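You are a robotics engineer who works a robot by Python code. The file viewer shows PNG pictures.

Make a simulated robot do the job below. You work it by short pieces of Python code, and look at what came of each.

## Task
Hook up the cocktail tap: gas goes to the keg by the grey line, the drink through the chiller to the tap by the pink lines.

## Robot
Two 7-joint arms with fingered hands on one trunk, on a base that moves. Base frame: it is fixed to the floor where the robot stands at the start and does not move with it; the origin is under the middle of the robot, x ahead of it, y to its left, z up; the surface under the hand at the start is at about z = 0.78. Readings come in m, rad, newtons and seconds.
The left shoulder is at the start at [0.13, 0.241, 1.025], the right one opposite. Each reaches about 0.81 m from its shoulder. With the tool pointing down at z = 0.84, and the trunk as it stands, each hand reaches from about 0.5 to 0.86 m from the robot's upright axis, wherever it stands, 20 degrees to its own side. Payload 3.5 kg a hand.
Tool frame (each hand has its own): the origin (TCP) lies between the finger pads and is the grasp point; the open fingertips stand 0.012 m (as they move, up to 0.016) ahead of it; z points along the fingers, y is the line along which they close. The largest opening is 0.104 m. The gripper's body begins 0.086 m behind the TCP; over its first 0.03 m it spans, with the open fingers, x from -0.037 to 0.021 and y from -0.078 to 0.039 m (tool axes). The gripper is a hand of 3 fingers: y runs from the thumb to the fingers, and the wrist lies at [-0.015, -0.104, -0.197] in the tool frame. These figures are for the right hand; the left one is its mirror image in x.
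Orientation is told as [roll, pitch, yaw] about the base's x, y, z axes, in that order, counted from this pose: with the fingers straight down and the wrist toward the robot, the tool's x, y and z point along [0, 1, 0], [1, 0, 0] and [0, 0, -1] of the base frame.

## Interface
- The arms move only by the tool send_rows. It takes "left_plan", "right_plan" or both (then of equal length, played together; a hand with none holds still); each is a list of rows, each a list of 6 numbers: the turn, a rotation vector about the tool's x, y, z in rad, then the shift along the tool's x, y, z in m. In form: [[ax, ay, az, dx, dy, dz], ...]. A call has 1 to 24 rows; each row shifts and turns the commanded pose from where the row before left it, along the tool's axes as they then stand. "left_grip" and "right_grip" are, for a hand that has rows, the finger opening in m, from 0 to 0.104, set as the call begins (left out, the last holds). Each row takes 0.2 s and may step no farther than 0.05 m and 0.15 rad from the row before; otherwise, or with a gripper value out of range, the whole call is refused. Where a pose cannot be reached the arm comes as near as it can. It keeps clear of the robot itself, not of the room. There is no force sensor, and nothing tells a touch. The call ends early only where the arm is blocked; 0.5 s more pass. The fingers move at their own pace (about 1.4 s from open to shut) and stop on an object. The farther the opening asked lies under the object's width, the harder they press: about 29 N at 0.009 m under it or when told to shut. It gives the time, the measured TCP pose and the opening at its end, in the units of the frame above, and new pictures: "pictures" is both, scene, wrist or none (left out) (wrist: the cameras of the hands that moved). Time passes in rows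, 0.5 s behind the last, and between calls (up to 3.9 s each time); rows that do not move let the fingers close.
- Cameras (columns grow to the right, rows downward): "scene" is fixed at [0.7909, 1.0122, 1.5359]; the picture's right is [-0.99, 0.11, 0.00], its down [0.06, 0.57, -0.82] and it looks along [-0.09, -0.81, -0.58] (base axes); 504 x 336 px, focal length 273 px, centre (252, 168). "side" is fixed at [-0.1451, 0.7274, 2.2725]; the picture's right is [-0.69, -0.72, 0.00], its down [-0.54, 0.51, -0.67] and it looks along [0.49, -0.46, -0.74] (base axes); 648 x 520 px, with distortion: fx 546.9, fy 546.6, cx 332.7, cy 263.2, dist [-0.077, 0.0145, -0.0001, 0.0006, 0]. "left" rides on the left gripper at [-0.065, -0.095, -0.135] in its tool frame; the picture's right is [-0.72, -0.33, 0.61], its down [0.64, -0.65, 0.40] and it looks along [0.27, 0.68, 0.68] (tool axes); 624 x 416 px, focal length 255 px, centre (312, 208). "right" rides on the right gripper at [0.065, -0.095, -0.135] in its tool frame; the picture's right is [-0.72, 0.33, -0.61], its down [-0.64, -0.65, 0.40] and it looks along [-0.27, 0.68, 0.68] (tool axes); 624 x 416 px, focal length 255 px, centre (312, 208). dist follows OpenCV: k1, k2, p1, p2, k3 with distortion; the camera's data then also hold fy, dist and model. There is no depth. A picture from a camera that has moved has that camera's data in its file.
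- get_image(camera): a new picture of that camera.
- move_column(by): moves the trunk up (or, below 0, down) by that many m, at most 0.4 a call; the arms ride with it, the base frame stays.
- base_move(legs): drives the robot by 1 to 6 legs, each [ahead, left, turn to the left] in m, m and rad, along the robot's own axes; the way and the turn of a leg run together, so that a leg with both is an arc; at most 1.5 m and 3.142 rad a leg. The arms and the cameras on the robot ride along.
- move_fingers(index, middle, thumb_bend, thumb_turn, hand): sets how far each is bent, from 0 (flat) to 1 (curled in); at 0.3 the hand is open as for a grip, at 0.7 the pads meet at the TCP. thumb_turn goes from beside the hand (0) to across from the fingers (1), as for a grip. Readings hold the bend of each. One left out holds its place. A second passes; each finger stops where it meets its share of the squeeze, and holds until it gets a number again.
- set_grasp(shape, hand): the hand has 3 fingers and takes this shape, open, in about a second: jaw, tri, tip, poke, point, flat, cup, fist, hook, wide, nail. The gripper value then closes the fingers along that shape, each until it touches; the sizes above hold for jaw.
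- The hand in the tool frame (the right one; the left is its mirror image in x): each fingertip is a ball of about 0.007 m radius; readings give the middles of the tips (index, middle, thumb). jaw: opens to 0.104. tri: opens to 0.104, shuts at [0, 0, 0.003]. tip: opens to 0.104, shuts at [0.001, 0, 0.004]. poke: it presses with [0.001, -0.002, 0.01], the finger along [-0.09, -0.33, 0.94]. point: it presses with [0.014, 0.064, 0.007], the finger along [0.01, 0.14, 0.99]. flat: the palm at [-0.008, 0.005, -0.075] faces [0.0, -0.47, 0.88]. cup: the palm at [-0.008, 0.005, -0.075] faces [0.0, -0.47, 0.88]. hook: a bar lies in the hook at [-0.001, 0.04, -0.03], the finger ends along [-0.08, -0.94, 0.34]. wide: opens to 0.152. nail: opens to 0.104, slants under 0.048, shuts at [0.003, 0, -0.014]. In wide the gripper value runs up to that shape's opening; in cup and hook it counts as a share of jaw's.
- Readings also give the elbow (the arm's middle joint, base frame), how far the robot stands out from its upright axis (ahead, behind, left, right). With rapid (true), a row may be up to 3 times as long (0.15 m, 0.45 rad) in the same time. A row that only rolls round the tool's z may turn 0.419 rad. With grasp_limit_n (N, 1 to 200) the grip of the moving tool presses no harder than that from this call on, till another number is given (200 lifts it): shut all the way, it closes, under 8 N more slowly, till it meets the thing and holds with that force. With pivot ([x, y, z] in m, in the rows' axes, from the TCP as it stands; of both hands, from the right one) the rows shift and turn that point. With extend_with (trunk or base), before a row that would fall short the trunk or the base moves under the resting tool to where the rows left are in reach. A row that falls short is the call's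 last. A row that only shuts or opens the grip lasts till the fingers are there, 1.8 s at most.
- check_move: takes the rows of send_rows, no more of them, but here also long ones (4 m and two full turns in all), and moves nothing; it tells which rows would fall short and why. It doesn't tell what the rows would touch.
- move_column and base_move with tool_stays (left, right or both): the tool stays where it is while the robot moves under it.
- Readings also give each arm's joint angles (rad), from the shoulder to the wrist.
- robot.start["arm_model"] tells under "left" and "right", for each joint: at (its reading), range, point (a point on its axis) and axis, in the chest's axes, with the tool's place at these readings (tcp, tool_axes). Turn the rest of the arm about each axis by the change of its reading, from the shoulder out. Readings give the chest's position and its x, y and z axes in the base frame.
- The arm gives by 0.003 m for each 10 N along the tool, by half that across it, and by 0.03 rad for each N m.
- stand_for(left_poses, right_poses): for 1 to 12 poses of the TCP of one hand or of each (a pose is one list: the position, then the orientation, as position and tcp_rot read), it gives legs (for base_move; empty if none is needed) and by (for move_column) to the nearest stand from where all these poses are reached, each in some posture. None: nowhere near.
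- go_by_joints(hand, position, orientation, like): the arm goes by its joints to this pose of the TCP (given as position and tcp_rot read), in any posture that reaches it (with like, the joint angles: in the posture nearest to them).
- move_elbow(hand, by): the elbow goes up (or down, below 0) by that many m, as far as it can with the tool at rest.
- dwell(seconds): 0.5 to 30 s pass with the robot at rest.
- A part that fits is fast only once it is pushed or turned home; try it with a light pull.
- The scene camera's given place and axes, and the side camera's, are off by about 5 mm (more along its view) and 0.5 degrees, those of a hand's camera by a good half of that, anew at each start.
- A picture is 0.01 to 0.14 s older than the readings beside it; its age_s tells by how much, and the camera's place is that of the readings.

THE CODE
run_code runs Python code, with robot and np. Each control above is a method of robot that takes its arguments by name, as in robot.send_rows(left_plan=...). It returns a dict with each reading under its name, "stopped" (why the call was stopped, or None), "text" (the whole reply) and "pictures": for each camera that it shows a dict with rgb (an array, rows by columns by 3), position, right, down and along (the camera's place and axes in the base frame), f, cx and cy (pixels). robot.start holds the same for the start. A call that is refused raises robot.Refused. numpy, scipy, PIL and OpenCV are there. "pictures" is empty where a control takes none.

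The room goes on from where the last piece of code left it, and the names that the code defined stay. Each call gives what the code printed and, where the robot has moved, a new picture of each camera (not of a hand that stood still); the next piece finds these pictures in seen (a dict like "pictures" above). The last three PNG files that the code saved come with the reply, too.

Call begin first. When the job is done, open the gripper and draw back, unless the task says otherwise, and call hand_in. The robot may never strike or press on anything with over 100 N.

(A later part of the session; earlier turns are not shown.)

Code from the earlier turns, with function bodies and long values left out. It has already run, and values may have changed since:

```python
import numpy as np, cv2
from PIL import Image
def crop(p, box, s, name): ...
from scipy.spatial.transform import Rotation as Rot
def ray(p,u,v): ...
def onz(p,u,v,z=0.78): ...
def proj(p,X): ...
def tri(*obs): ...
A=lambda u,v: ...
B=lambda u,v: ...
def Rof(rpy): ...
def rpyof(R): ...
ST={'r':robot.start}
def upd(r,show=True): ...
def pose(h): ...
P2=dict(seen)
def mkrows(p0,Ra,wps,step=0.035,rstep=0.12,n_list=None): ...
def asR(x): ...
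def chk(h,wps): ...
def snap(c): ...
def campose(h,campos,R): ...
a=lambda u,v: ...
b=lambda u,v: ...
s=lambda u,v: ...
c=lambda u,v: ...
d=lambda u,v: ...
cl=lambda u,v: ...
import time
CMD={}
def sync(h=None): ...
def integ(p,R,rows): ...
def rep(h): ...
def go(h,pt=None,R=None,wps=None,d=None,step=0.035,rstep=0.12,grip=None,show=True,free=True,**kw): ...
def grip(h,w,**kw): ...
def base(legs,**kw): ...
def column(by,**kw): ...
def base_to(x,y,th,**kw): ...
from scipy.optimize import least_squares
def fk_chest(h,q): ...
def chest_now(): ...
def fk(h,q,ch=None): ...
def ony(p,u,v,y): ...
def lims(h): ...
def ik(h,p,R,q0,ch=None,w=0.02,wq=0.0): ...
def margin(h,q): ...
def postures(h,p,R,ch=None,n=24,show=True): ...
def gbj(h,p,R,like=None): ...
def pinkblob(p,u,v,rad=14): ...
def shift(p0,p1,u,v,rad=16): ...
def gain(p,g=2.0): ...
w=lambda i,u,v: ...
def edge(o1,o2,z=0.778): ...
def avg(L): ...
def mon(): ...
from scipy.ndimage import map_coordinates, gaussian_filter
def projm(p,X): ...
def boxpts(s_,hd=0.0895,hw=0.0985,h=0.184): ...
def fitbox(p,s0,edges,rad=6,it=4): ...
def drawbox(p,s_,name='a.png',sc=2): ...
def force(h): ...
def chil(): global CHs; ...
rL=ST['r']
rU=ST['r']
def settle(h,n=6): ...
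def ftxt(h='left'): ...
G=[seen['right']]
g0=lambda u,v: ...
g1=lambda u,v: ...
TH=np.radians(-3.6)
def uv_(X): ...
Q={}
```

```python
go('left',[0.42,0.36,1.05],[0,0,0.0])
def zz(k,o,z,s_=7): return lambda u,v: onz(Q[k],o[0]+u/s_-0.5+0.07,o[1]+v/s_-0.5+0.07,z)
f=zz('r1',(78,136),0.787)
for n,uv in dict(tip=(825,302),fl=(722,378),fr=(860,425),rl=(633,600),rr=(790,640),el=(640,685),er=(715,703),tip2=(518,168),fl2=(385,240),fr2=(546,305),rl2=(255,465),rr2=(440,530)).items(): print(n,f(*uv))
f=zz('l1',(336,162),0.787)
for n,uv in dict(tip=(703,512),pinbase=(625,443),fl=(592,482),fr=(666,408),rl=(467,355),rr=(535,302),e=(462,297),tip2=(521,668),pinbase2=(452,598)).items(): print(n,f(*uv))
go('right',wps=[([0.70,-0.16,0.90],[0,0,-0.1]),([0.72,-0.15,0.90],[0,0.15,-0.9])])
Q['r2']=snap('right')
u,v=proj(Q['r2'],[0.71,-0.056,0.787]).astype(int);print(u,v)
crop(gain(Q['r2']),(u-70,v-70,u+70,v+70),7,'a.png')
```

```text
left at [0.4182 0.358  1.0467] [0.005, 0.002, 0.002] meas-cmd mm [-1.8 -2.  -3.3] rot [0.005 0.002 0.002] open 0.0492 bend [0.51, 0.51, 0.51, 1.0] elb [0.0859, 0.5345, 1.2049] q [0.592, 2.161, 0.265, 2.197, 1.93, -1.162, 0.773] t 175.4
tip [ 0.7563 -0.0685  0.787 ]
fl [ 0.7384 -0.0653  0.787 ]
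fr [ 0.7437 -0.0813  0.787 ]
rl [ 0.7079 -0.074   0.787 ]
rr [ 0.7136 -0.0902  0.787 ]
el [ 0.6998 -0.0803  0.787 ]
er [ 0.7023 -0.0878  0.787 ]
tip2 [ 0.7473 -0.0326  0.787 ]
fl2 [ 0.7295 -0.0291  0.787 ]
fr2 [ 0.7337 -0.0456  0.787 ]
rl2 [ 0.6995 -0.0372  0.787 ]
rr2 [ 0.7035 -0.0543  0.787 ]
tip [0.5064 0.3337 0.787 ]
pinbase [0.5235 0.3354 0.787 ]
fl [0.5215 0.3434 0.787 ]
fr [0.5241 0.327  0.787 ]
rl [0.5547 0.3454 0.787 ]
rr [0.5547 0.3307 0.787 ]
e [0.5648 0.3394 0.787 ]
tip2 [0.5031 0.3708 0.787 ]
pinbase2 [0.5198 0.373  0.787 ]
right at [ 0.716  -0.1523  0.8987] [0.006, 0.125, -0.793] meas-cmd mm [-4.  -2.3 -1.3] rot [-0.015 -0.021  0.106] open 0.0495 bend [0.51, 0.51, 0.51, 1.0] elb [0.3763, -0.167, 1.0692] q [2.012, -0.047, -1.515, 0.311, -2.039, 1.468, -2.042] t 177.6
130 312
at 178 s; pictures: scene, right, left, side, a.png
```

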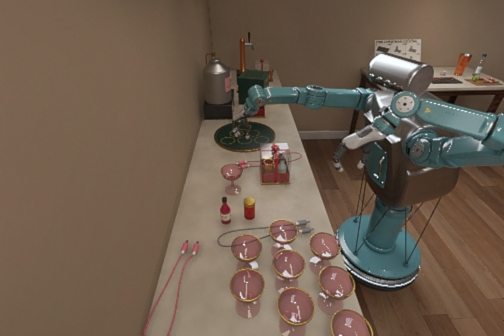

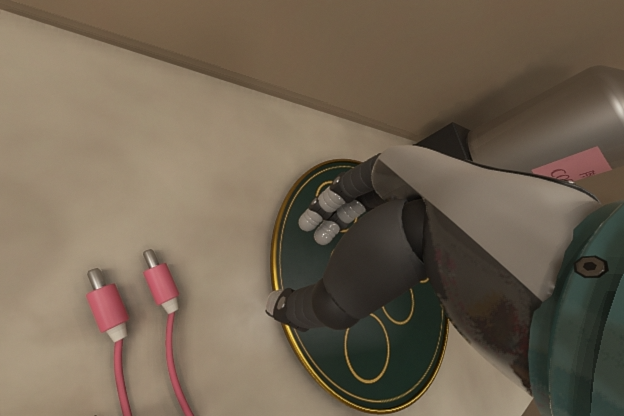

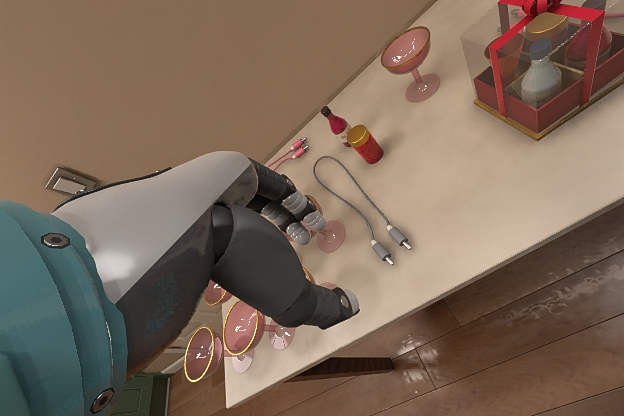

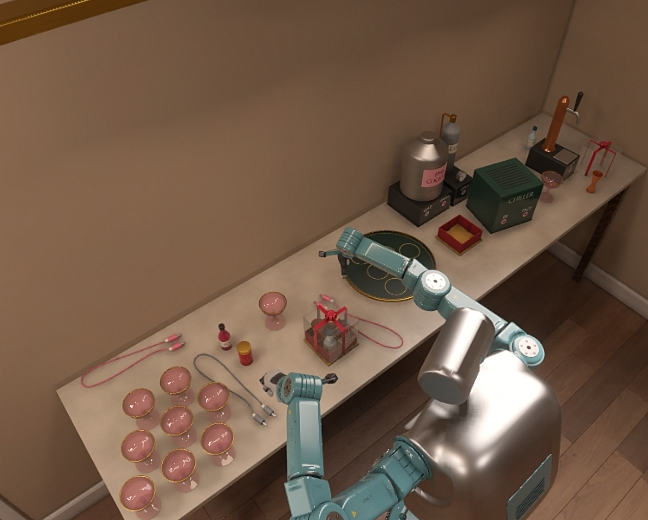

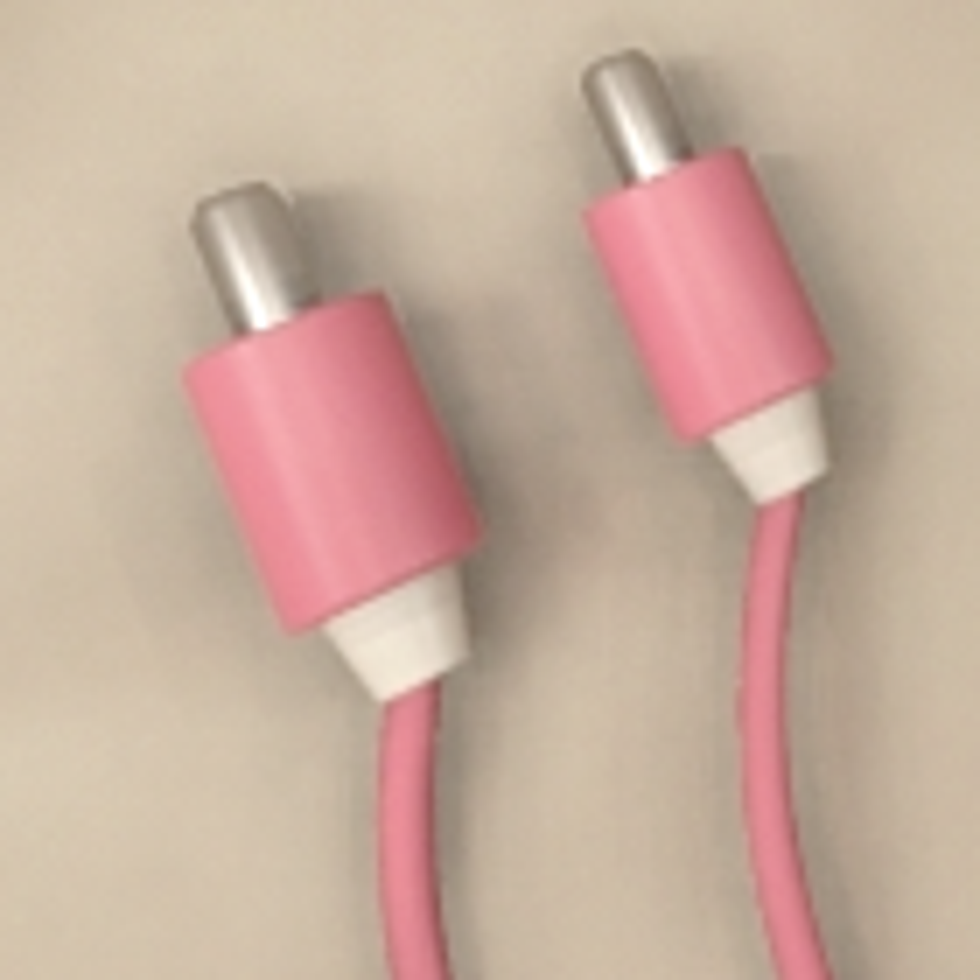

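```python
sync('right')
def drawballs(p,h,r_,name,box,sc=7):
    im=gain(p);im=cv2.resize(im[box[1]:box[3],box[0]:box[2]],None,fx=sc,fy=sc,interpolation=cv2.INTER_CUBIC)
    P,R=np.array(r_[h+'_position']),Rof(r_[h+'_tcp_rot'])
    for tpt in r_[h+'_fingertips']:
        X=P+R@np.array(tpt);U=projm(p,X)[0];z=(X-p['position'])@p['along']
        c_=(U-box[:2])*sc
        cv2.circle(im,(int(c_[0]),int(c_[1])),int(0.007*p['f']/z*sc),(0,255,0),1,cv2.LINE_AA)
    Image.fromarray(im).save(name)
rr=robot.get_image(camera='right');print(rr.keys())
drawballs(rr['pictures']['right'],'right',ST['r'],'a.png',(250,185,390,335))
rl=robot.get_image(camera='left')
drawballs(rl['pictures']['left'],'left',ST['r'],'b.png',(240,185,380,335))
for h,p_ in (('right',rr['pictures']['right']),('left',rl['pictures']['left'])):
    P,R=pose(h);print(h,R.T@(p_['position']-P),R.T@p_['right'],R.T@p_['down'],R.T@p_['along'])
```

```text
dict_keys(['stopped', 'text', 'taken', 'pictures'])
right [ 0.0662 -0.0946 -0.134 ] [-0.72    0.3248 -0.6133] [-0.6394 -0.6539  0.4045] [-0.2696  0.6834  0.6784]
left [-0.0645 -0.0948 -0.1357] [-0.7203 -0.3274  0.6117] [ 0.6408 -0.6516  0.4058] [0.2657 0.6841 0.6792]
at 178 s; pictures: a.png, b.png
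```

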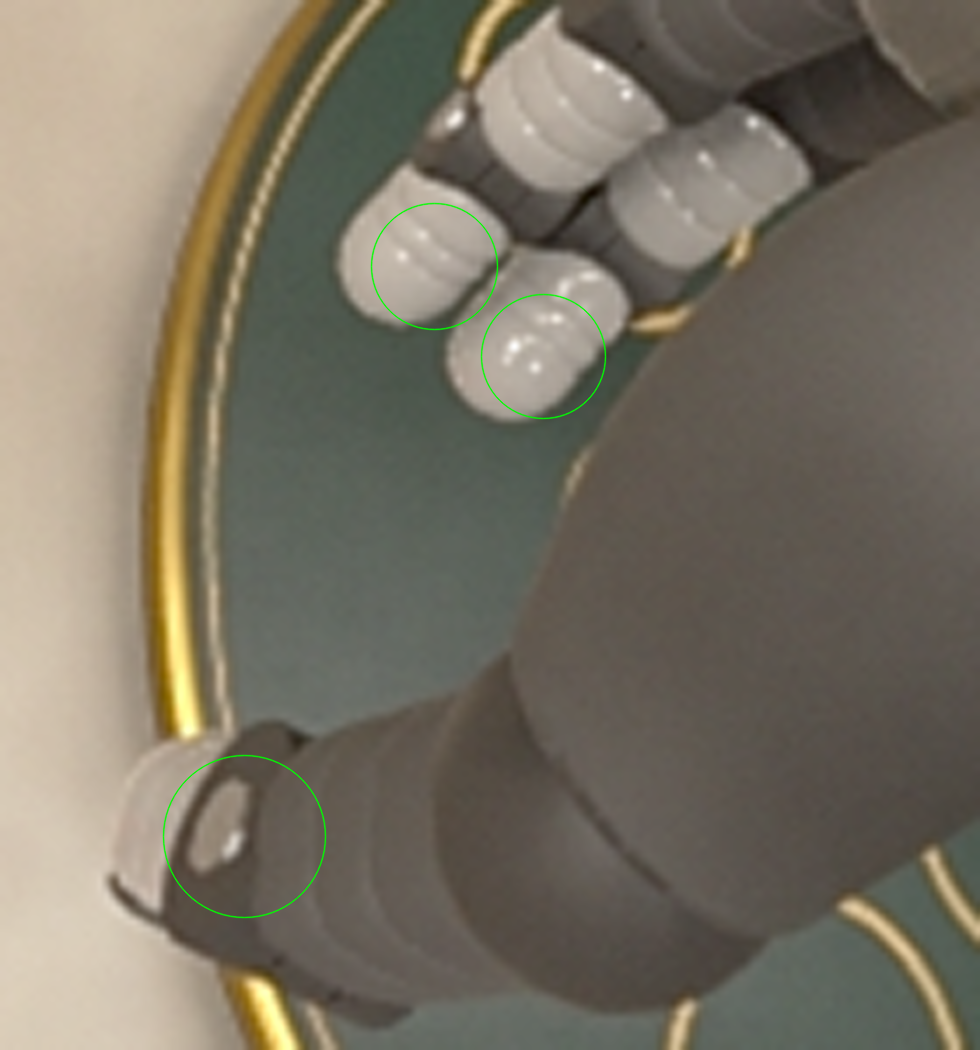

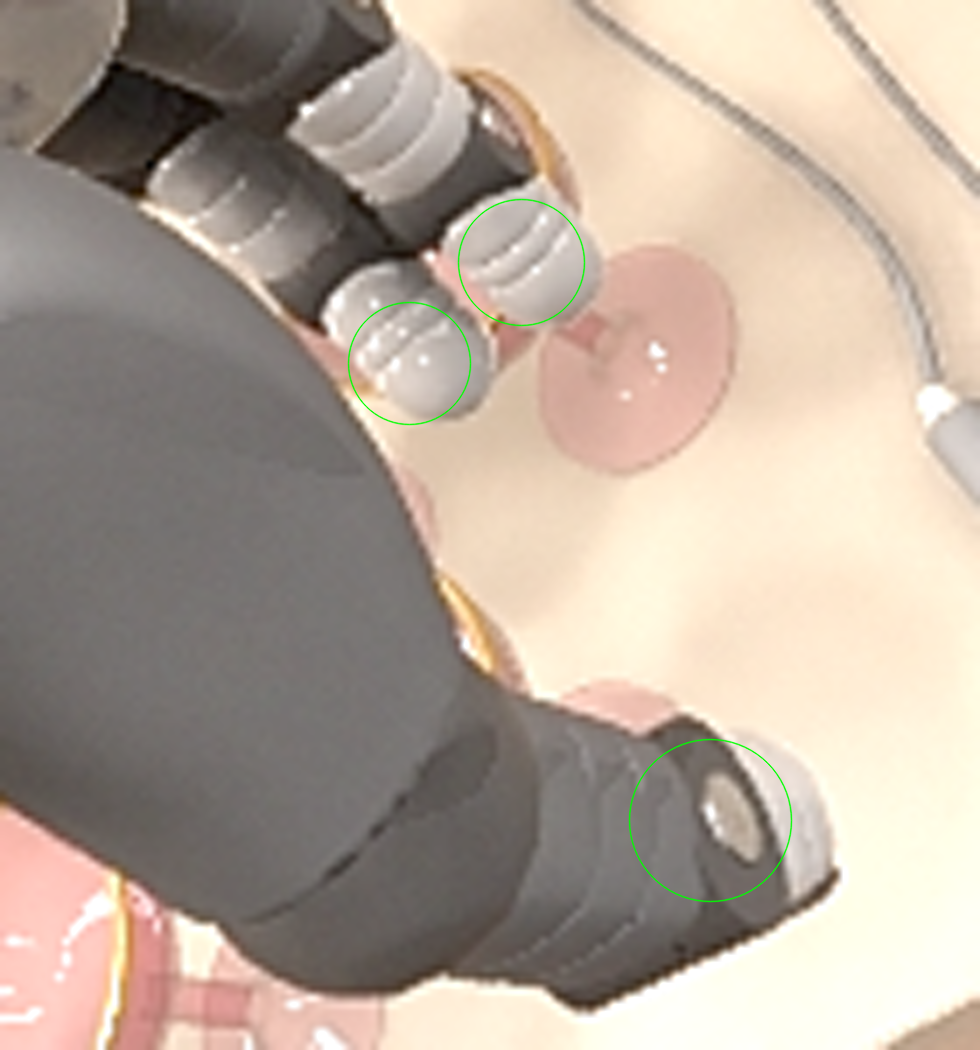

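```python
go('right',wps=[([0.66,-0.18,1.0],[0,0,-0.4]),([0.50,-0.18,1.08],[0,-0.2,-0.1])])
r=base_to(-0.02,-0.30,-0.063)
RC=[onz(P2['right'],u,v,0.783) for u,v in [(55,132),(106,110),(146,94),(124,153),(162,131),(179,170)]]
print(np.array(RC))
TC=np.mean(RC,0)
CAMN={'right':(np.array([0.065,-0.095,-0.135]),np.array([[-0.72,0.3265,-0.6123],[-0.6403,-0.6528,0.4048],[-0.2675,0.6835,0.6791]]).T),
      'left':(np.array([-0.065,-0.095,-0.135]),np.array([[-0.72,-0.3265,0.6123],[0.6403,-0.6528,0.4048],[0.2675,0.6835,0.6791]]).T)}
for h in CAMN:
    U_,_,Vt=np.linalg.svd(CAMN[h][1]);CAMN[h]=(CAMN[h][0],U_@Vt);print(np.linalg.det(CAMN[h][1]))
def aim(h,target,R,pix,dist):
    R=asR(R);c0,C0=CAMN[h];dv=np.array([(pix[0]-312)/254.8,(pix[1]-208)/254.8,1]);dv/=np.linalg.norm(dv)
    return np.array(target)-R@(c0+C0@dv*dist)
plan={'right':[],'left':[]}
for rpy,pix,dist in [([0,0,0],(170,170),0.36),([0,0.25,0],(170,110),0.33),([0,-0.3,0],(140,280),0.36),([0,0,-0.7],(150,250),0.32),([0,0.2,-0.8],(200,130),0.34),([0,-0.2,-0.5],(130,310),0.42),([0,0.1,0.5],(230,90),0.38),([0,0.4,0.6],(330,70),0.40),([0.35,0,0],(170,250),0.34),([-0.35,0,0],(150,120),0.34),([0,0,-0.2],(190,200),0.48),([0.3,0.3,-0.4],(200,190),0.28),([0,0.0,0.2],(170,150),0.29)]:
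    for h,sg in(('right',1),('left',-1)):
        rr_=[rpy[0]*sg,rpy[1],rpy[2]*sg];px=(312+(pix[0]-312)*sg,pix[1])
        plan[h].append((aim(h,TC,rr_,px,dist),rr_))
for h in plan:
    for p_,rr_ in plan[h]: print(h,p_,rr_)
```

```text
right at [ 0.4992 -0.1791  1.0785] [0.003, -0.2, -0.097] meas-cmd mm [-0.8  0.9 -1.5] rot [ 0.003 -0.     0.004] open 0.0495 bend [0.51, 0.51, 0.51, 1.0] elb [0.2603, -0.4153, 1.1252] q [2.313, 0.864, -1.267, 2.023, -1.833, 1.703, -2.0] t 180.2
t 183.1 stopped None base [-0.0247, -0.308, -0.065] trunk [-0.128, 0.626]
  left [0.4405, -0.0087, 1.0468] [0.002, 0.002, -0.018] open 0.0492 elb [0.1126, 0.174, 1.2025] q [0.593, 2.161, 0.267, 2.194, 1.936, -1.166, 0.77]
  right [0.5121, -0.5478, 1.0784] [0.004, -0.195, -0.118] open 0.0495 elb [0.2726, -0.7766, 1.129] q [2.313, 0.862, -1.267, 2.021, -1.829, 1.703, -1.998]
[[ 0.5969 -0.2884  0.783 ]
 [ 0.6905 -0.2949  0.783 ]
 [ 0.7842 -0.3036  0.783 ]
 [ 0.6373 -0.3729  0.783 ]
 [ 0.7308 -0.3803  0.783 ]
 [ 0.6772 -0.4577  0.783 ]]
0.9999999999999994
0.9999999999999994
right [ 0.5944 -0.4861  0.9474] [0, 0, 0]
right [ 0.604  -0.5185  0.9085] [0, 0.25, 0]
right [ 0.6358 -0.4256  0.9931] [0, -0.3, 0]
right [ 0.627  -0.4144  0.9516] [0, 0, -0.7]
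right [ 0.5158 -0.3729  0.918 ] [0, 0.2, -0.8]
right [ 0.6365 -0.393   1.0646] [0, -0.2, -0.5]
right [ 0.5952 -0.5717  0.8951] [0, 0.1, 0.5]
right [ 0.5214 -0.5532  0.9013] [0, 0.4, 0.6]
right [ 0.6653 -0.4818  0.9312] [0.35, 0, 0]
right [ 0.5879 -0.4757  0.9576] [-0.35, 0, 0]
right [ 0.5257 -0.4264  1.0633] [0, 0, -0.2]
right [ 0.612  -0.4429  0.8656] [0.3, 0.3, -0.4]
right [ 0.6476 -0.4946  0.8786] [0, 0.0, 0.2]
left [ 0.5944 -0.2132  0.9474] [0, 0, 0]
left [ 0.604  -0.1808  0.9085] [0, 0.25, 0]
left [ 0.6358 -0.2737  0.9931] [0, -0.3, 0]
left [ 0.627  -0.2849  0.9516] [0, 0, 0.7]
left [ 0.5158 -0.3263  0.918 ] [0, 0.2, 0.8]
left [ 0.6365 -0.3063  1.0646] [0, -0.2, 0.5]
left [ 0.5952 -0.1276  0.8951] [0, 0.1, -0.5]
left [ 0.5214 -0.1461  0.9013] [0, 0.4, -0.6]
left [ 0.6653 -0.2175  0.9312] [-0.35, 0, 0]
left [ 0.5879 -0.2236  0.9576] [0.35, 0, 0]
left [ 0.5257 -0.2729  1.0633] [0, 0, 0.2]
left [ 0.612  -0.2564  0.8656] [-0.3, 0.3, 0.4]
left [ 0.6476 -0.2047  0.8786] [0, 0.0, -0.2]
at 183 s; pictures: scene, right, left, side
```

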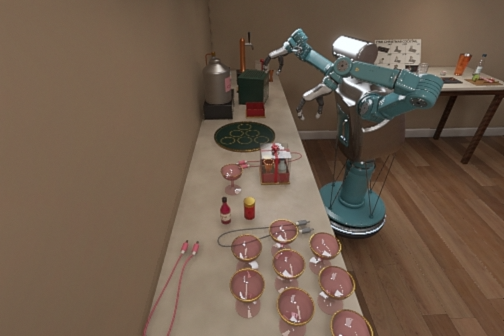

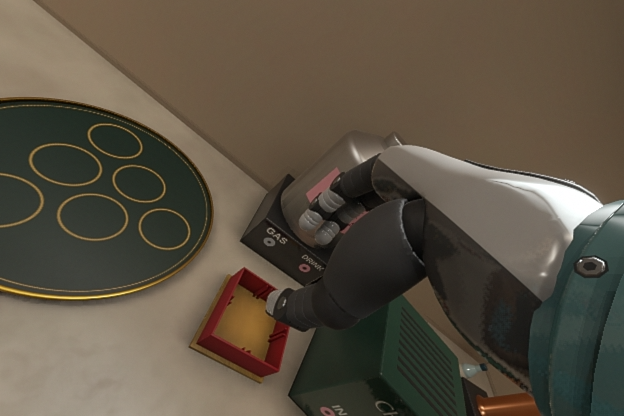

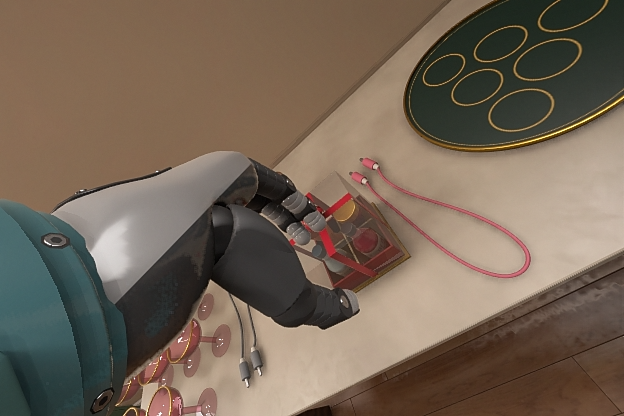

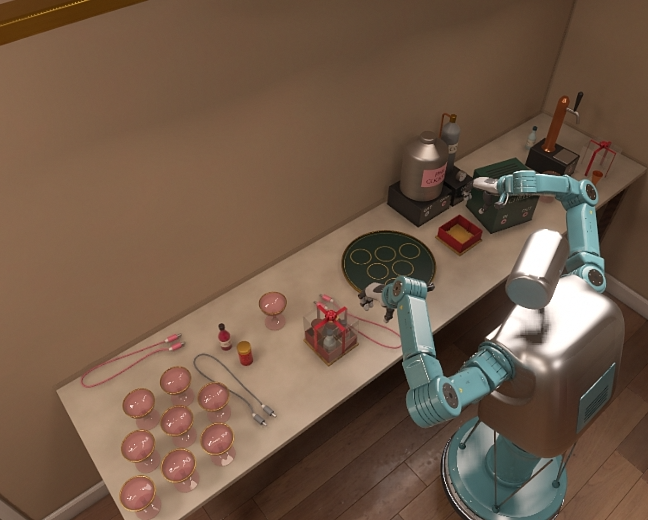

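```python
def reach_ok(h,wps,verbose=False):
    p,R=CMD[h]
    rows=mkrows(p,R,[(a_,asR(b_)) for a_,b_ in wps],step=0.06,rstep=0.25)
    if len(rows)>24: rows=mkrows(p,R,[(a_,asR(b_)) for a_,b_ in wps],step=0.12,rstep=0.45)
    r=robot.check_move(**{h+'_plan':rows[:24]});ok=r['text'].startswith('every row')
    if verbose or not ok: print(h,r['text'].split('\n')[0][:300])
    return ok
def view(h):
    # picture + best estimate of the hand's pose
    p=snap(h);P,R=pose(h);c0,C0=CAMN[h]
    Rc=np.c_[p['right'],p['down'],p['along']];R2=Rc@C0.T
    U_,_,Vt=np.linalg.svd(R2+R);Rm=U_@Vt
    P2_=p['position']-Rm@c0
    p['h']=h;p['P']=(P+P2_)/2;p['R']=Rm;p['Pr']=P;p['Rr']=R;p['cmd']=CMD[h];p['tips']=ST['r'][h+'_fingertips'];p['q']=ST['r'][h+'_joint angles']
    return p
CAL={'right':[],'left':[]}
go('left',[0.42,0.02,1.10],[0,-0.2,0],show=False)
for p_,rr_ in plan['right']:
    if reach_ok('right',[(p_,rr_)]):
        go('right',p_,rr_,show=False);robot.dwell(seconds=0.5);go('right',d=[0,0,0],show=False)
        v=view('right');CAL['right'].append(v);print(np.round((v['Pr']-p_)*1000,1),np.round((v['P']-p_)*1000,1),ST['r']['right_elbow'])
go('right',[0.48,-0.60,1.10],[0,-0.2,-0.1])
```

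```text
[-1.7  0.5  1.7] [-1.   0.1  1.5] [0.3376, -0.726, 1.0763]
[0.5 2.  1.3] [1.2 1.  0.7] [0.3469, -0.7117, 1.0655]
[ 1.1 -0.9 -1.7] [ 0.9 -0.6 -2.3] [0.3561, -0.6885, 1.092]
[-1.2  0.1 -0.5] [-1.2 -0.3 -1.1] [0.3784, -0.589, 1.1055]
[-0.3 -1.4  2.7] [-1.  -1.8  2. ] [0.37, -0.6058, 1.1391]
[-1.8  2.5  0.6] [-1.4  1.6  0.9] [0.3454, -0.5667, 1.1862]
[ 1.6 -1.3 -1.1] [ 1.9 -1.4 -1.6] [0.2953, -0.7737, 1.0753]
[-2.7 -0.  -1.2] [-1.4 -0.4 -1.6] [0.3042, -0.7582, 1.094]
[2.1 0.2 0.1] [1.7 0.1 0.3] [0.3321, -0.7237, 1.0882]
[0.8 2.  1.3] [-0.1  1.6  0.8] [0.3371, -0.659, 1.1665]
[ 0.1 -1.  -0.9] [ 0.2 -1.6 -2.3] [0.3052, -0.6709, 1.2068]
[ 0.4  0.2 -0.7] [ 0.3  0.1 -1.3] [0.3531, -0.6973, 1.0868]
[-0.9  1.2 -1.3] [-0.5  1.1 -1.1] [0.3413, -0.7173, 1.0889]
right at [ 0.478  -0.5997  1.1028] [0.002, -0.207, -0.104] meas-cmd mm [-2.   0.3  2.8] rot [ 0.001 -0.007 -0.004] open 0.0495 bend [0.51, 0.51, 0.51, 1.0] elb [0.1987, -0.8082, 1.1451] q [2.665, 1.058, -1.555, 2.054, -1.637, 1.573, -2.117] t 217.0
at 217 s; pictures: scene, right, left, side
```

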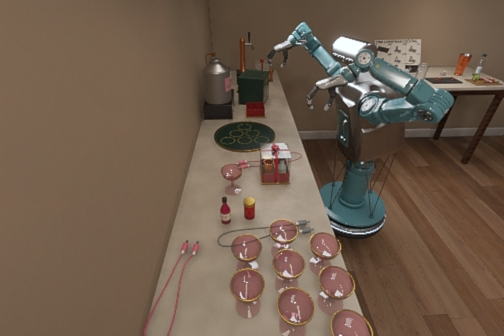

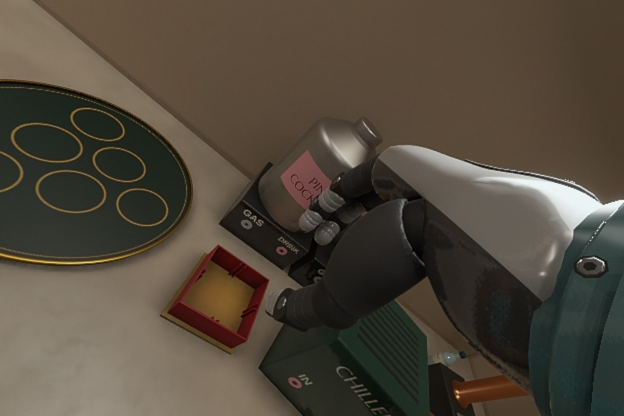

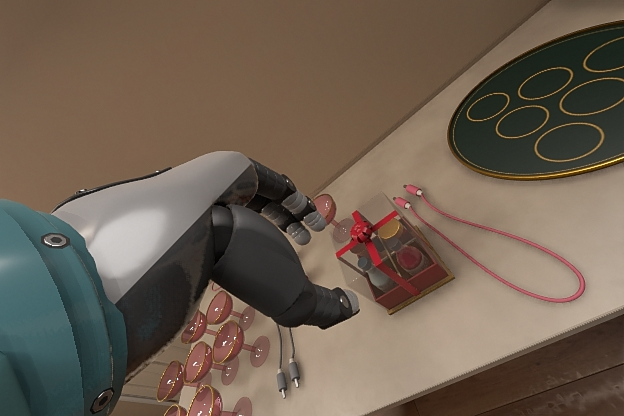

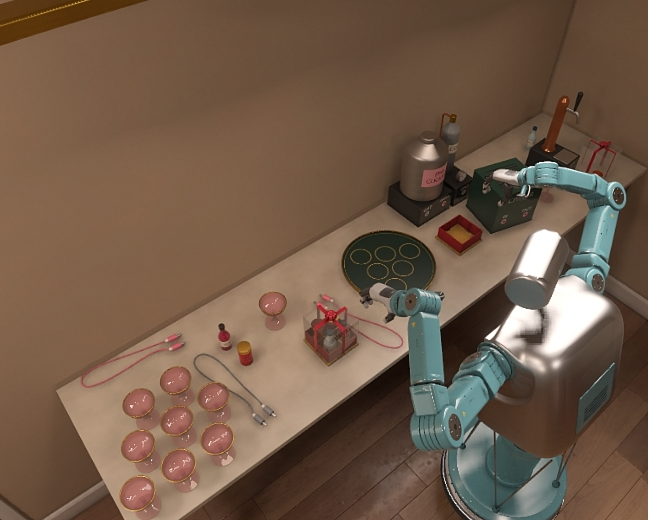

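```python
go('left',[0.52,-0.17,1.06],[0,-0.1,0],show=False)
for p_,rr_ in plan['left']:
    if reach_ok('left',[(p_,rr_)]):
        go('left',p_,rr_,show=False);robot.dwell(seconds=0.5);go('left',d=[0,0,0],show=False)
        v=view('left');CAL['left'].append(v);print(np.round((v['Pr']-p_)*1000,1),np.round((v['P']-p_)*1000,1),ST['r']['left_elbow'])
go('left',[0.55,-0.17,1.06],[0,-0.1,0])
def mont(ims,name,nc=4,sc=0.5):
    ims=[cv2.resize(i,None,fx=sc,fy=sc,interpolation=cv2.INTER_AREA) for i in ims]
    while len(ims)%nc: ims.append(np.zeros_like(ims[0]))
    Image.fromarray(np.vstack([np.hstack(ims[i:i+nc]) for i in range(0,len(ims),nc)])).save(name)
mont([v['rgb'] for v in CAL['right']],'a.png');mont([v['rgb'] for v in CAL['left']],'b.png')
```

```text
[ 0.1  3.2 -0.6] [ 0.   4.2 -1.2] [0.3647, 0.0562, 1.1646]
[ 0.8  0.9 -0.6] [ 0.9  1.7 -0.9] [0.3795, 0.0553, 1.1326]
left left hand would fall short: row 1, 2, 3 (row 1: joint 2 at its end (1 is at the shoulder); short by 0.015 m and 0.052 rad; another posture of the arm reaches the last pose; with extend_with the robot looks for a place from which the rows are in reach)
left left hand would fall short: row 1, 2, 3 (row 1: joint 2 at its end (1 is at the shoulder); short by 0.031 m and 0.175 rad; another posture of the arm reaches the last pose; with extend_with the robot looks for a place from which the rows are in reach)
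left left hand would fall short: row 1, 2, 3, 4 (row 1: joint 2 at its end (1 is at the shoulder); short by 0.028 m and 0.14 rad; another posture of the arm reaches the last pose; with extend_with the robot looks for a place from which the rows are in reach)
left left hand would fall short: row 1, 2, 3, 4 (row 1: joint 2 at its end (1 is at the shoulder); short by 0.038 m and 0.122 rad; another posture of the arm reaches the last pose; with extend_with the robot looks for a place from which the rows are in reach)
[-0.1  0.1  1.6] [0.5 0.4 1.6] [0.3353, 0.1308, 1.1017]
[ 1.1  0.4 -0.7] [ 0.9  0.3 -0.6] [0.3476, 0.1053, 1.1197]
[-0.7 -1.1  0.3] [-0.7 -1.5  0.6] [0.372, 0.067, 1.12]
left left hand would fall short: row 2, 3 (row 2: joint 2 at its end (1 is at the shoulder); short by 0.026 m and 0.227 rad; another posture of the arm reaches the last pose; with extend_with the robot looks for a place from which the rows are in reach)
left left hand would fall short: row 2, 3, 4 (row 2: joint 2 at its end (1 is at the shoulder); short by 0.017 m and 0.035 rad; another posture of the arm reaches the last pose; with extend_with the robot looks for a place from which the rows are in reach)
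left left hand would fall short: row 2 (row 2: joint 1, 2 at its end (1 is at the shoulder); short by 0.032 m and 0.175 rad; another posture of the arm reaches the last pose; with extend_with the robot looks for a place from which the rows are in reach)
[-0.5 -1.1  2.8] [-0.6 -0.6  2.2] [0.3831, 0.0536, 1.1131]
left at [ 0.549  -0.166   1.0625] [0.002, -0.101, -0.003] meas-cmd mm [-1.   4.   2.5] rot [ 0.002 -0.001 -0.003] open 0.0492 bend [0.51, 0.51, 0.51, 1.0] elb [0.3038, 0.0971, 1.1974] q [-0.445, 2.407, 1.326, 1.909, 1.536, -1.407, 1.216] t 235.2
at 235 s; pictures: scene, left, side, a.png, b.png
```

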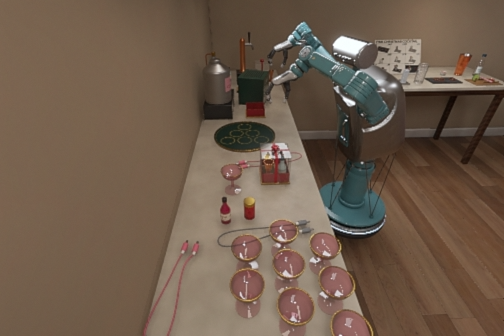

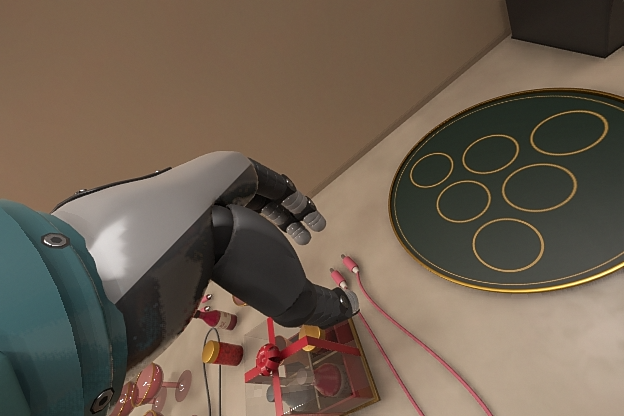

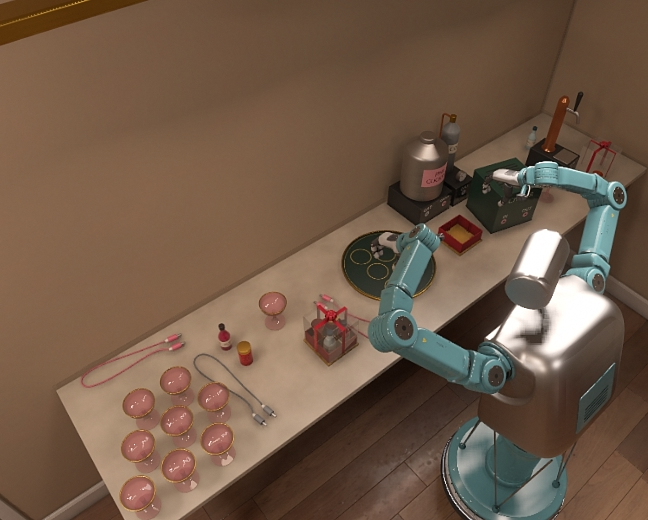

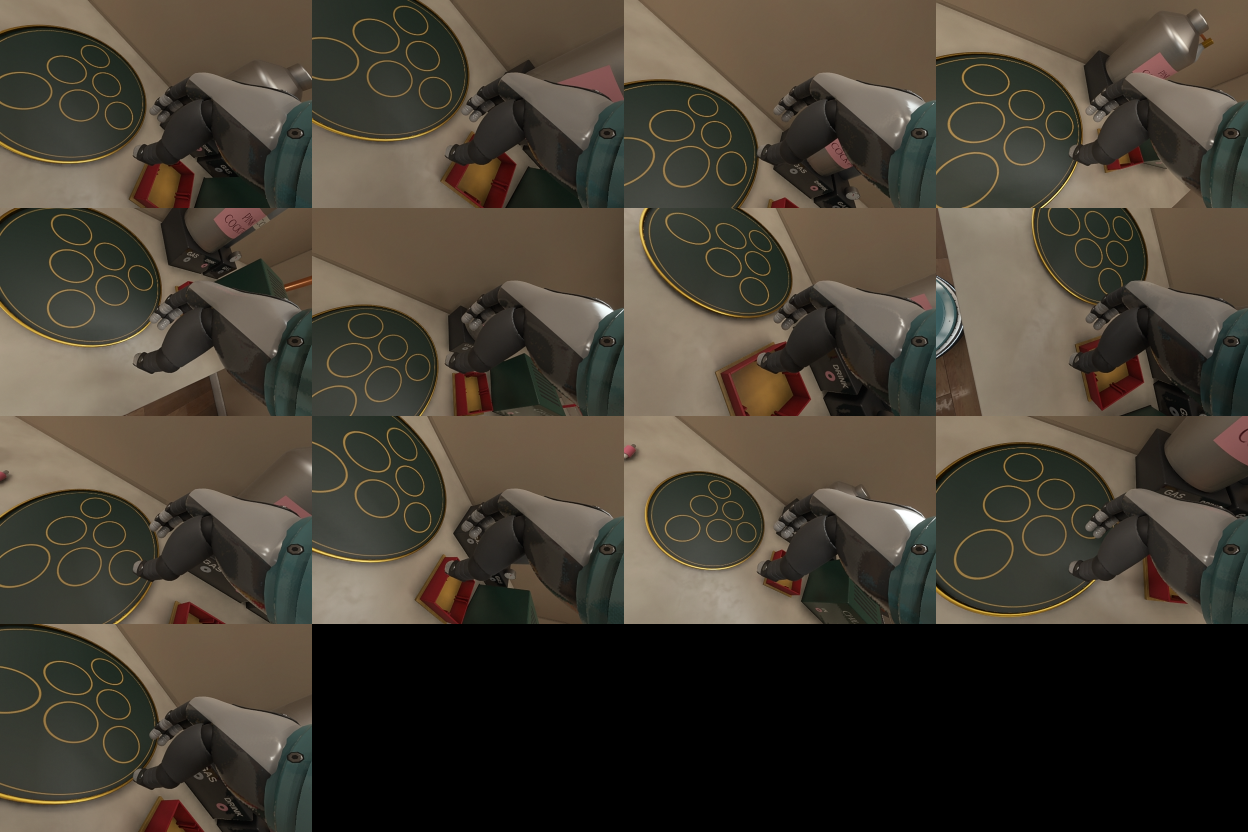

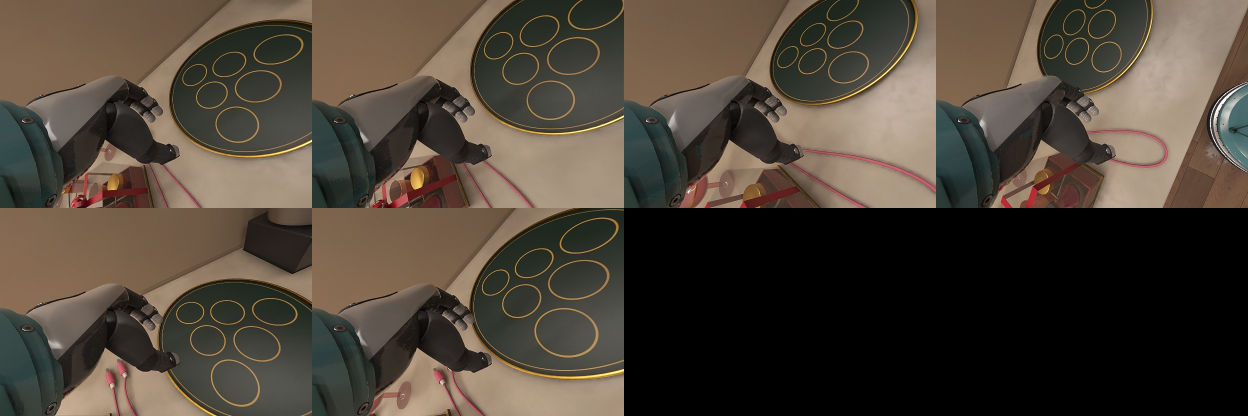

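```python
go('left',[0.55,-0.12,1.10],[0,-0.1,0],show=False)
gbj('left',[0.55,-0.12,1.10],[0,-0.1,0],[2.2,0.75,-1.3,1.8,1.8,-1.7,1.8-0.4])
for i in [2,3,4,5,9,10,11]:
    p_,rr_=plan['left'][i]
    if reach_ok('left',[(p_,rr_)]):
        go('left',p_,rr_,show=False);robot.dwell(seconds=0.5);go('left',d=[0,0,0],show=False)
        v=view('left');CAL['left'].append(v);print(np.round((v['Pr']-p_)*1000,1),np.round((v['P']-p_)*1000,1),ST['r']['left_elbow'],v['q'])
go('left',[0.55,-0.15,1.06],[0,-0.1,0])
```

```text
left at [ 0.5506 -0.1207  1.1005] [0.0, -0.101, 0.002] meas-cmd mm [0. 0. 0.] rot [0. 0. 0.] open 0.0492 bend [0.51, 0.51, 0.51, 1.0] elb [0.3345, 0.1126, 1.1363] q [2.36, 0.808, -1.258, 1.822, 1.389, -1.765, 1.019] t 241.6
[ 0.1 -0.9 -0.6] [-0.  -1.1 -0.9] [0.4074, 0.0086, 1.0984] [2.117, 0.421, -1.471, 1.73, 0.892, -1.529, 1.347]
[-2.5 -0.5  0.3] [-2.4 -0.3 -0.2] [0.4102, -0.0913, 1.117] [2.183, 0.093, -1.611, 1.23, 1.229, -1.843, 1.789]
[-0.6  3.8  0.3] [-1.3  4.4  0.1] [0.4047, -0.0825, 1.1389] [2.255, 0.12, -1.686, 1.555, 1.599, -1.803, 2.232]
[-0.7  2.6 -3.6] [-0.7  2.6 -2.7] [0.3756, -0.114, 1.186] [2.47, 0.007, -1.751, 1.129, 1.323, -1.712, 1.553]
[ 2.  -0.6 -1. ] [ 2.1 -1.2 -1.6] [0.3887, -0.0149, 1.1637] [2.375, 0.342, -1.813, 1.665, 1.318, -1.599, 1.216]
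[ 0.4 -0.  -1.3] [ 0.4  0.1 -1.8] [0.3602, -0.0097, 1.2101] [2.546, 0.349, -1.604, 1.676, 1.564, -1.702, 1.536]
[-0.3 -3.2  1.3] [-0.8 -2.4  0.8] [0.4014, 0.0317, 1.0797] [2.096, 0.511, -1.724, 1.614, 1.389, -1.274, 1.751]
left at [ 0.5441 -0.1482  1.0593] [-0.003, -0.099, -0.001] meas-cmd mm [-5.9  1.8 -0.7] rot [-0.003  0.001 -0.001] open 0.0492 bend [0.51, 0.51, 0.51, 1.0] elb [0.3171, 0.1147, 1.1652] q [2.531, 0.815, -1.604, 1.944, 1.456, -1.536, 1.183] t 260.0
!! big error [-0.0059  0.0018 -0.0007]
at 260 s; pictures: scene, left, side
```

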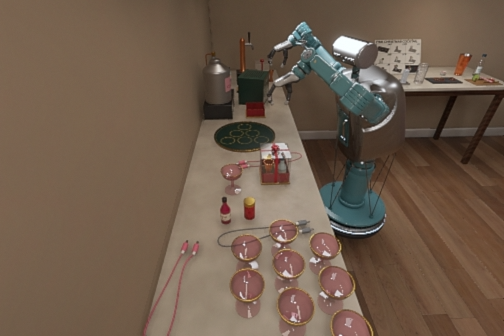

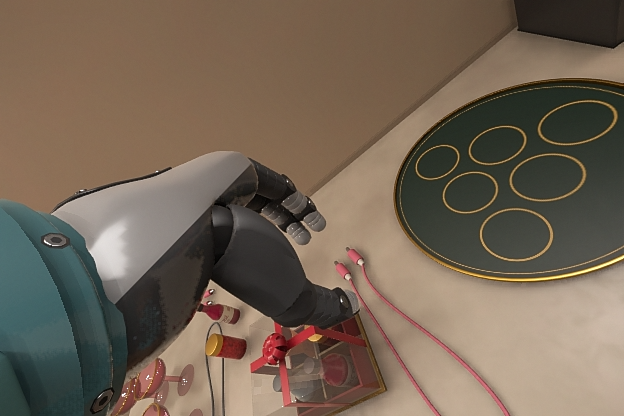

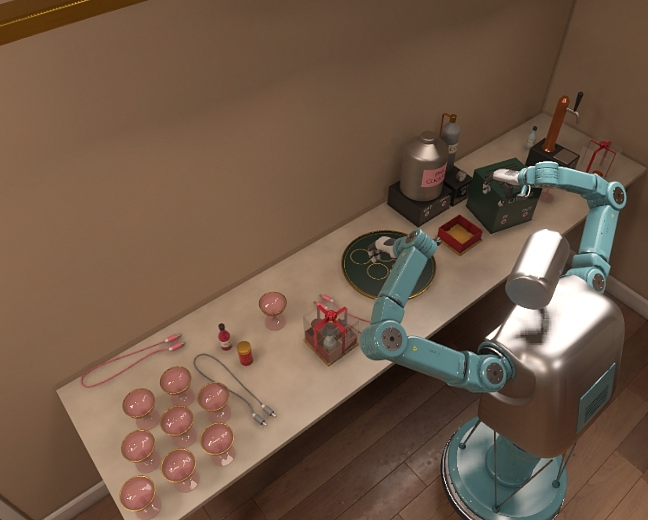

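```python
HM={}
for h in CAL:
    st=np.stack([v['rgb'].astype(float) for v in CAL[h]])
    m=np.zeros((416,624),np.uint8)
    poly=np.array([(624,195),(590,185),(470,152),(390,138),(325,175),(292,215),(305,250),(258,290),(270,328),(335,335),(420,280),(470,340),(530,416),(624,416)])
    if h=='left': poly[:,0]=624-poly[:,0]; poly[:,1]+=3
    cv2.fillPoly(m,[poly],1);HM[h]=cv2.dilate(m,np.ones((11,11)))>0
MNT={'right':np.zeros(6),'left':np.zeros(6)}
def campose(h,P,R,mnt=None,dl=None):
    mnt=MNT[h] if mnt is None else mnt
    c0,C0=CAMN[h]
    if dl is not None: P=P+dl[:3];R=Rot.from_rotvec(dl[3:]).as_matrix()@R
    return P+R@(c0+mnt[:3]),R@Rot.from_rotvec(mnt[3:]).as_matrix()@C0
PO=[-0.5,-0.5]
def pj(c,C,X,f=254.8):
    Y=(np.atleast_2d(X)-c)@C;return np.c_[312+PO[0]+f*Y[:,0]/Y[:,2],208+PO[1]+f*Y[:,1]/Y[:,2]]
views=CAL['right']+CAL['left'];NV=len(views)
ang=np.linspace(0,2*np.pi,24,endpoint=False)
def ringX(x,k,an): return np.c_[x[12+2*k]+x[25]*np.cos(an),x[13+2*k]+x[25]*np.sin(an),np.full(len(an),x[24])]
x=np.r_[np.zeros(12),np.array(RC)[:,:2].ravel(),0.783,0.0375,np.zeros(6*NV)]
def cam_i(x,i):
    v=views[i];o=0 if v['h']=='right' else 6
    return campose(v['h'],v['P'],v['R'],x[o:o+6],x[26+6*i:32+6*i])
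def detect(x,rad):
    obs=[]
    for i,v in enumerate(views):
        im=gaussian_filter(v['rgb'][...,0].astype(float)-0.5*v['rgb'][...,2],0.7);c_,C_=cam_i(x,i);L=[]
        for k in range(6):
            U=pj(c_,C_,ringX(x,k,ang));T=pj(c_,C_,ringX(x,k,ang+0.01))-U;T/=np.linalg.norm(T,axis=1)[:,None];N=np.c_[-T[:,1],T[:,0]]
            for an,u,n_ in zip(ang,U,N):
                if not(rad+3<u[0]<620-rad and rad+3<u[1]<412-rad) or HM[v['h']][int(u[1]),int(u[0])]: continue
                ss=np.arange(-rad,rad+.01,0.25);Qq=u+ss[:,None]*n_;g=map_coordinates(im,[Qq[:,1],Qq[:,0]],order=1)
                if g.max()-g.min()<25: continue
                j=g.argmax();w_=np.clip(g-(g.min()+g.max())/2,0,None)*(np.abs(ss-ss[j])<3)
                L.append(np.r_[k,an,u+n_*(w_@ss/w_.sum()),n_])
        obs.append(np.array(L))
    return obs
def resid(x,obs):
    out=[]
    for i,o in enumerate(obs):
        c_,C_=cam_i(x,i);k=o[:,0].astype(int)
        X=np.c_[x[12+2*k]+x[25]*np.cos(o[:,1]),x[13+2*k]+x[25]*np.sin(o[:,1]),np.full(len(o),x[24])]
        out.append(((pj(c_,C_,X)-o[:,2:4])*o[:,4:6]).sum(1)/0.4)
    dl=x[26:].reshape(-1,6)
    return np.r_[np.concatenate(out),(dl[:,:3]/0.0006).ravel(),(dl[:,3:]/0.0018).ravel(),x[:12]/np.tile([.003]*3+[.005]*3,2)]
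t=time.time()
for rad in (9,5,3.5):
    obs=detect(x,rad)
    so=least_squares(resid,x,args=(obs,),loss='soft_l1',f_scale=2.5,x_scale=0.001,max_nfev=8);x=so.x
    n=sum(map(len,obs));print(rad,n,'med px',np.median(np.abs(so.fun[:n]))*0.4,time.time()-t)
    print(x[:6]*1000,x[6:12]*1000,x[24:26])
dl=x[26:].reshape(-1,6);print('pose resid rms',dl.std(0)*1000)
cov=np.linalg.inv(so.jac.T@so.jac);print('sd',np.sqrt(np.diag(cov))[:12]*1000)
MNT={'right':x[:6].copy(),'left':x[6:12].copy()}
```

```text
9 3470 med px 0.14659765420439785 5.007873296737671
[-0.699  -0.356   2.0124 -7.777  -0.7743  1.0278] [ 0.1631 -1.4329 -4.5107  0.7917  5.6796 -1.2582] [0.7845 0.0375]
5 3498 med px 0.02517812662276467 10.855812072753906
[-1.4633  0.3849  1.537  -8.1493 -2.2958  1.1771] [ 0.2982 -0.816  -4.2251  0.1251  1.3666  0.5817] [0.7853 0.0378]
3.5 3509 med px 0.02442706530021532 15.386869668960571
[-1.4523  0.3693  1.5604 -8.2419 -2.3358  1.1672] [ 0.297  -0.8178 -4.2264  0.1275  1.336   0.5775] [0.7853 0.0378]
pose resid rms [0.2701 0.2937 0.2596 0.5619 0.3992 0.588 ]
sd [0.4377 0.4207 0.5524 0.7355 0.7243 1.2494 0.4345 0.4212 0.5547 0.7315 0.7219 1.2537]
at 260 s; pictures: none, as the robot has not moved
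```

```python
from scipy.spatial import ConvexHull
def fixcam(p,h=None):
    h=h or p['h']
    if 'P' not in p:
        c0,C0=CAMN[h];R=np.c_[p['right'],p['down'],p['along']]@C0.T;U_,_,Vt=np.linalg.svd(R);R=U_@Vt
        p['R']=R;p['P']=p['position']-R@c0;p['h']=h
    c_,C_=campose(h,p['P'],p['R'])
    p.update(position=c_,right=C_[:,0],down=C_[:,1],along=C_[:,2],cx=311.5,cy=207.5,fixed=True)
    return p
_view=view
def view(h): return fixcam(_view(h))
PD=dict(rb=0.0085,lb=0.032,rp=0.0035,lp=0.016)
def basis(d_):
    d_=d_/np.linalg.norm(d_);e1=np.cross([0.01,0.02,1.0],d_);e1/=np.linalg.norm(e1);return np.c_[d_,e1,np.cross(d_,e1)]
def plugparts(D):
    rb,lb,rp,lp=D['rb'],D['lb'],D['rp'],D['lp'];k=0.0006
    body=[(-lb/2,rb-k),(-lb/2+k,rb),(lb/2-k,rb),(lb/2,rb-k)]
    pin=[(lb/2,rp),(lb/2+lp-0.0022,rp),(lb/2+lp-0.001,rp*0.85),(lb/2+lp,rp*0.5)]
    fer=[(-lb/2,0.006),(-lb/2-0.010,0.004)]
    an=np.linspace(0,2*np.pi,48,endpoint=False)
    return [np.concatenate([np.c_[np.full(48,a_),r_*np.cos(an),r_*np.sin(an)] for a_,r_ in pr]) for pr in(body,pin,fer)]
def contour(p,c_,d_,D,sp=1.5):
    B_=basis(d_);parts=plugparts(D);hulls=[];out=[]
    for Y in parts:
        U=projm(p,c_+Y@B_.T);H=ConvexHull(U);hulls.append((U,H))
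    for k,(Y,(U,H)) in enumerate(zip(parts,hulls)):
        vs=H.vertices;acc=0
        for i0,i1 in zip(vs,np.roll(vs,-1)):
            e=U[i1]-U[i0];L=np.linalg.norm(e);n_=np.array([e[1],-e[0]])/L
            while acc<L:
                tt=acc/L;u=U[i0]+tt*e;acc+=sp
                if any((hulls[j][1].equations[:,:2]@u+hulls[j][1].equations[:,2]).max()<1.5 for j in range(3) if j!=k): continue
                out.append((k,i0,i1,tt,u,n_))
            acc-=L
    return out
def dirof(az,el): return np.array([np.cos(el)*np.cos(az),np.cos(el)*np.sin(az),np.sin(el)])
def azel(d_): return np.arctan2(d_[1],d_[0]),np.arcsin(d_[2]/np.linalg.norm(d_))
def fitplug(ps,c0,d0,D,rads=(5,3,2,1.5),prior=None,fitD=False,pink=True,masks=None,use=(0,1),verbose=True):
    z=np.r_[c0,azel(np.array(d0,float)),D['rb'],D['lb'],D['rp'],D['lp']];z0=z.copy()
    ims=[gaussian_filter(p['rgb'].astype(float),(0.5,0.5,0)) for p in ps]
    Dof=lambda z:dict(rb=z[5],lb=z[6],rp=z[7],lp=z[8])
    for rad in rads:
        obs=[]
        for pi,(p,im) in enumerate(zip(ps,ims)):
            L=[]
            for k,i0,i1,tt,u,n_ in contour(p,z[:3],dirof(*z[3:5]),Dof(z)):
                if k not in use or not(8<u[0]<615 and 8<u[1]<407): continue
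                if masks and masks[pi] is not None and masks[pi][int(round(u[1])),int(round(u[0]))]: continue
                ss=np.arange(-rad-.5,rad+.51,0.125);Qq=u+ss[:,None]*n_
                col=np.stack([map_coordinates(im[...,ch],[Qq[:,1],Qq[:,0]],order=1) for ch in range(3)],1)
                if pink and k==0:
                    sg=col[:,0]-col[:,1];g=sg[:-8]-sg[8:];thr=7
                else: g=np.linalg.norm(col[8:]-col[:-8],axis=1);thr=10
                j=g.argmax()
                if g[j]>thr and 0<j<len(g)-1: L.append(np.r_[k,i0,i1,tt,Qq[j+4],n_])
            obs.append(np.array(L).reshape(-1,8))
        def f(z):
            parts=plugparts(Dof(z));B_=basis(dirof(*z[3:5]));off=np.cumsum([0]+[len(y) for y in parts]);Y=np.concatenate(parts);out=[]
            for p,o in zip(ps,obs):
                if not len(o): continue
                k=off[o[:,0].astype(int)];U0=projm(p,z[:3]+Y[k+o[:,1].astype(int)]@B_.T);U1=projm(p,z[:3]+Y[k+o[:,2].astype(int)]@B_.T)
                out.append(((U0+o[:,3:4]*(U1-U0)-o[:,4:6])*o[:,6:8]).sum(1)/0.35)
            out.append((z[5:]-z0[5:])/(0.002 if fitD else 1e-6))
            out.append((z[:5]-z0[:5])/np.array([.01,.01,.01,.4,.4]))
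            if prior: out.append(prior(z[:3],dirof(*z[3:5])))
            return np.concatenate(out)
        so=least_squares(f,z,loss='soft_l1' if rad>2.5 else 'cauchy',f_scale=1.5,x_scale=[.001]*3+[.05]*2+[.001]*4,max_nfev=25);z=so.x
    n=sum(map(len,obs))
    if verbose: print('plug c',z[:3],'az/el deg',np.round(np.degrees(z[3:5]),1),'n',[len(o) for o in obs],'med px %.2f'%(np.median(np.abs(so.fun[:n]))*0.35),('D',z[5:]) if fitD else '')
    return z[:3],dirof(*z[3:5]),Dof(z)
def drawplug(p,plugs,half=55,sc=8,ctr=None,marks=(),g=2.0):
    u,v=(projm(p,plugs[0][0])[0] if ctr is None else projm(p,ctr)[0]).astype(int)
    u=int(np.clip(u,half,624-half));v=int(np.clip(v,half,416-half))
    im=cv2.resize(gain(p,g)[v-half:v+half,u-half:u+half],None,fx=sc,fy=sc,interpolation=cv2.INTER_CUBIC)
    tr=lambda U:tuple(np.round((U-[u-half,v-half]+0.5)*sc-0.5).astype(int).tolist())
    for c_,d_,D in plugs:
        for k,i0,i1,tt,uu,n_ in contour(p,c_,d_,D,2.0): cv2.circle(im,tr(uu),1,(0,255,0),-1)
    for X in marks:
        for uu in projm(p,X): cv2.circle(im,tr(uu),1,(0,255,255),-1)
    return im
def save(ims,name): Image.fromarray(np.hstack(ims) if isinstance(ims,list) else ims).save(name)
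for k in('r1','r2'): fixcam(Q[k],'right')
fixcam(Q['l1'],'left')
pa=fitplug([Q['r1'],Q['r2']],[0.726,-0.0777,0.788],dirof(0.27,0),PD,fitD=True,rads=(8,5,3,2,1.5))
pb=fitplug([Q['r1'],Q['r2']],[0.7165,-0.0415,0.788],dirof(0.27,0),PD,fitD=True,rads=(8,5,3,2,1.5))
save([drawplug(Q[k],[pa,pb],half=64,sc=5,ctr=(pa[0]+pb[0])/2) for k in('r1','r2')],'a.png')
```

```text
plug c [ 0.7268 -0.0809  0.7879] az/el deg [17.4 -1.6] n [52, 67] med px 0.33 ('D', array([ 0.0085,  0.0294, -0.    ,  0.016 ]))
plug c [ 0.7172 -0.0455  0.7914] az/el deg [ 18.4 -15.7] n [53, 68] med px 0.41 ('D', array([ 0.0085,  0.028 , -0.    ,  0.016 ]))
at 260 s; pictures: a.png
```

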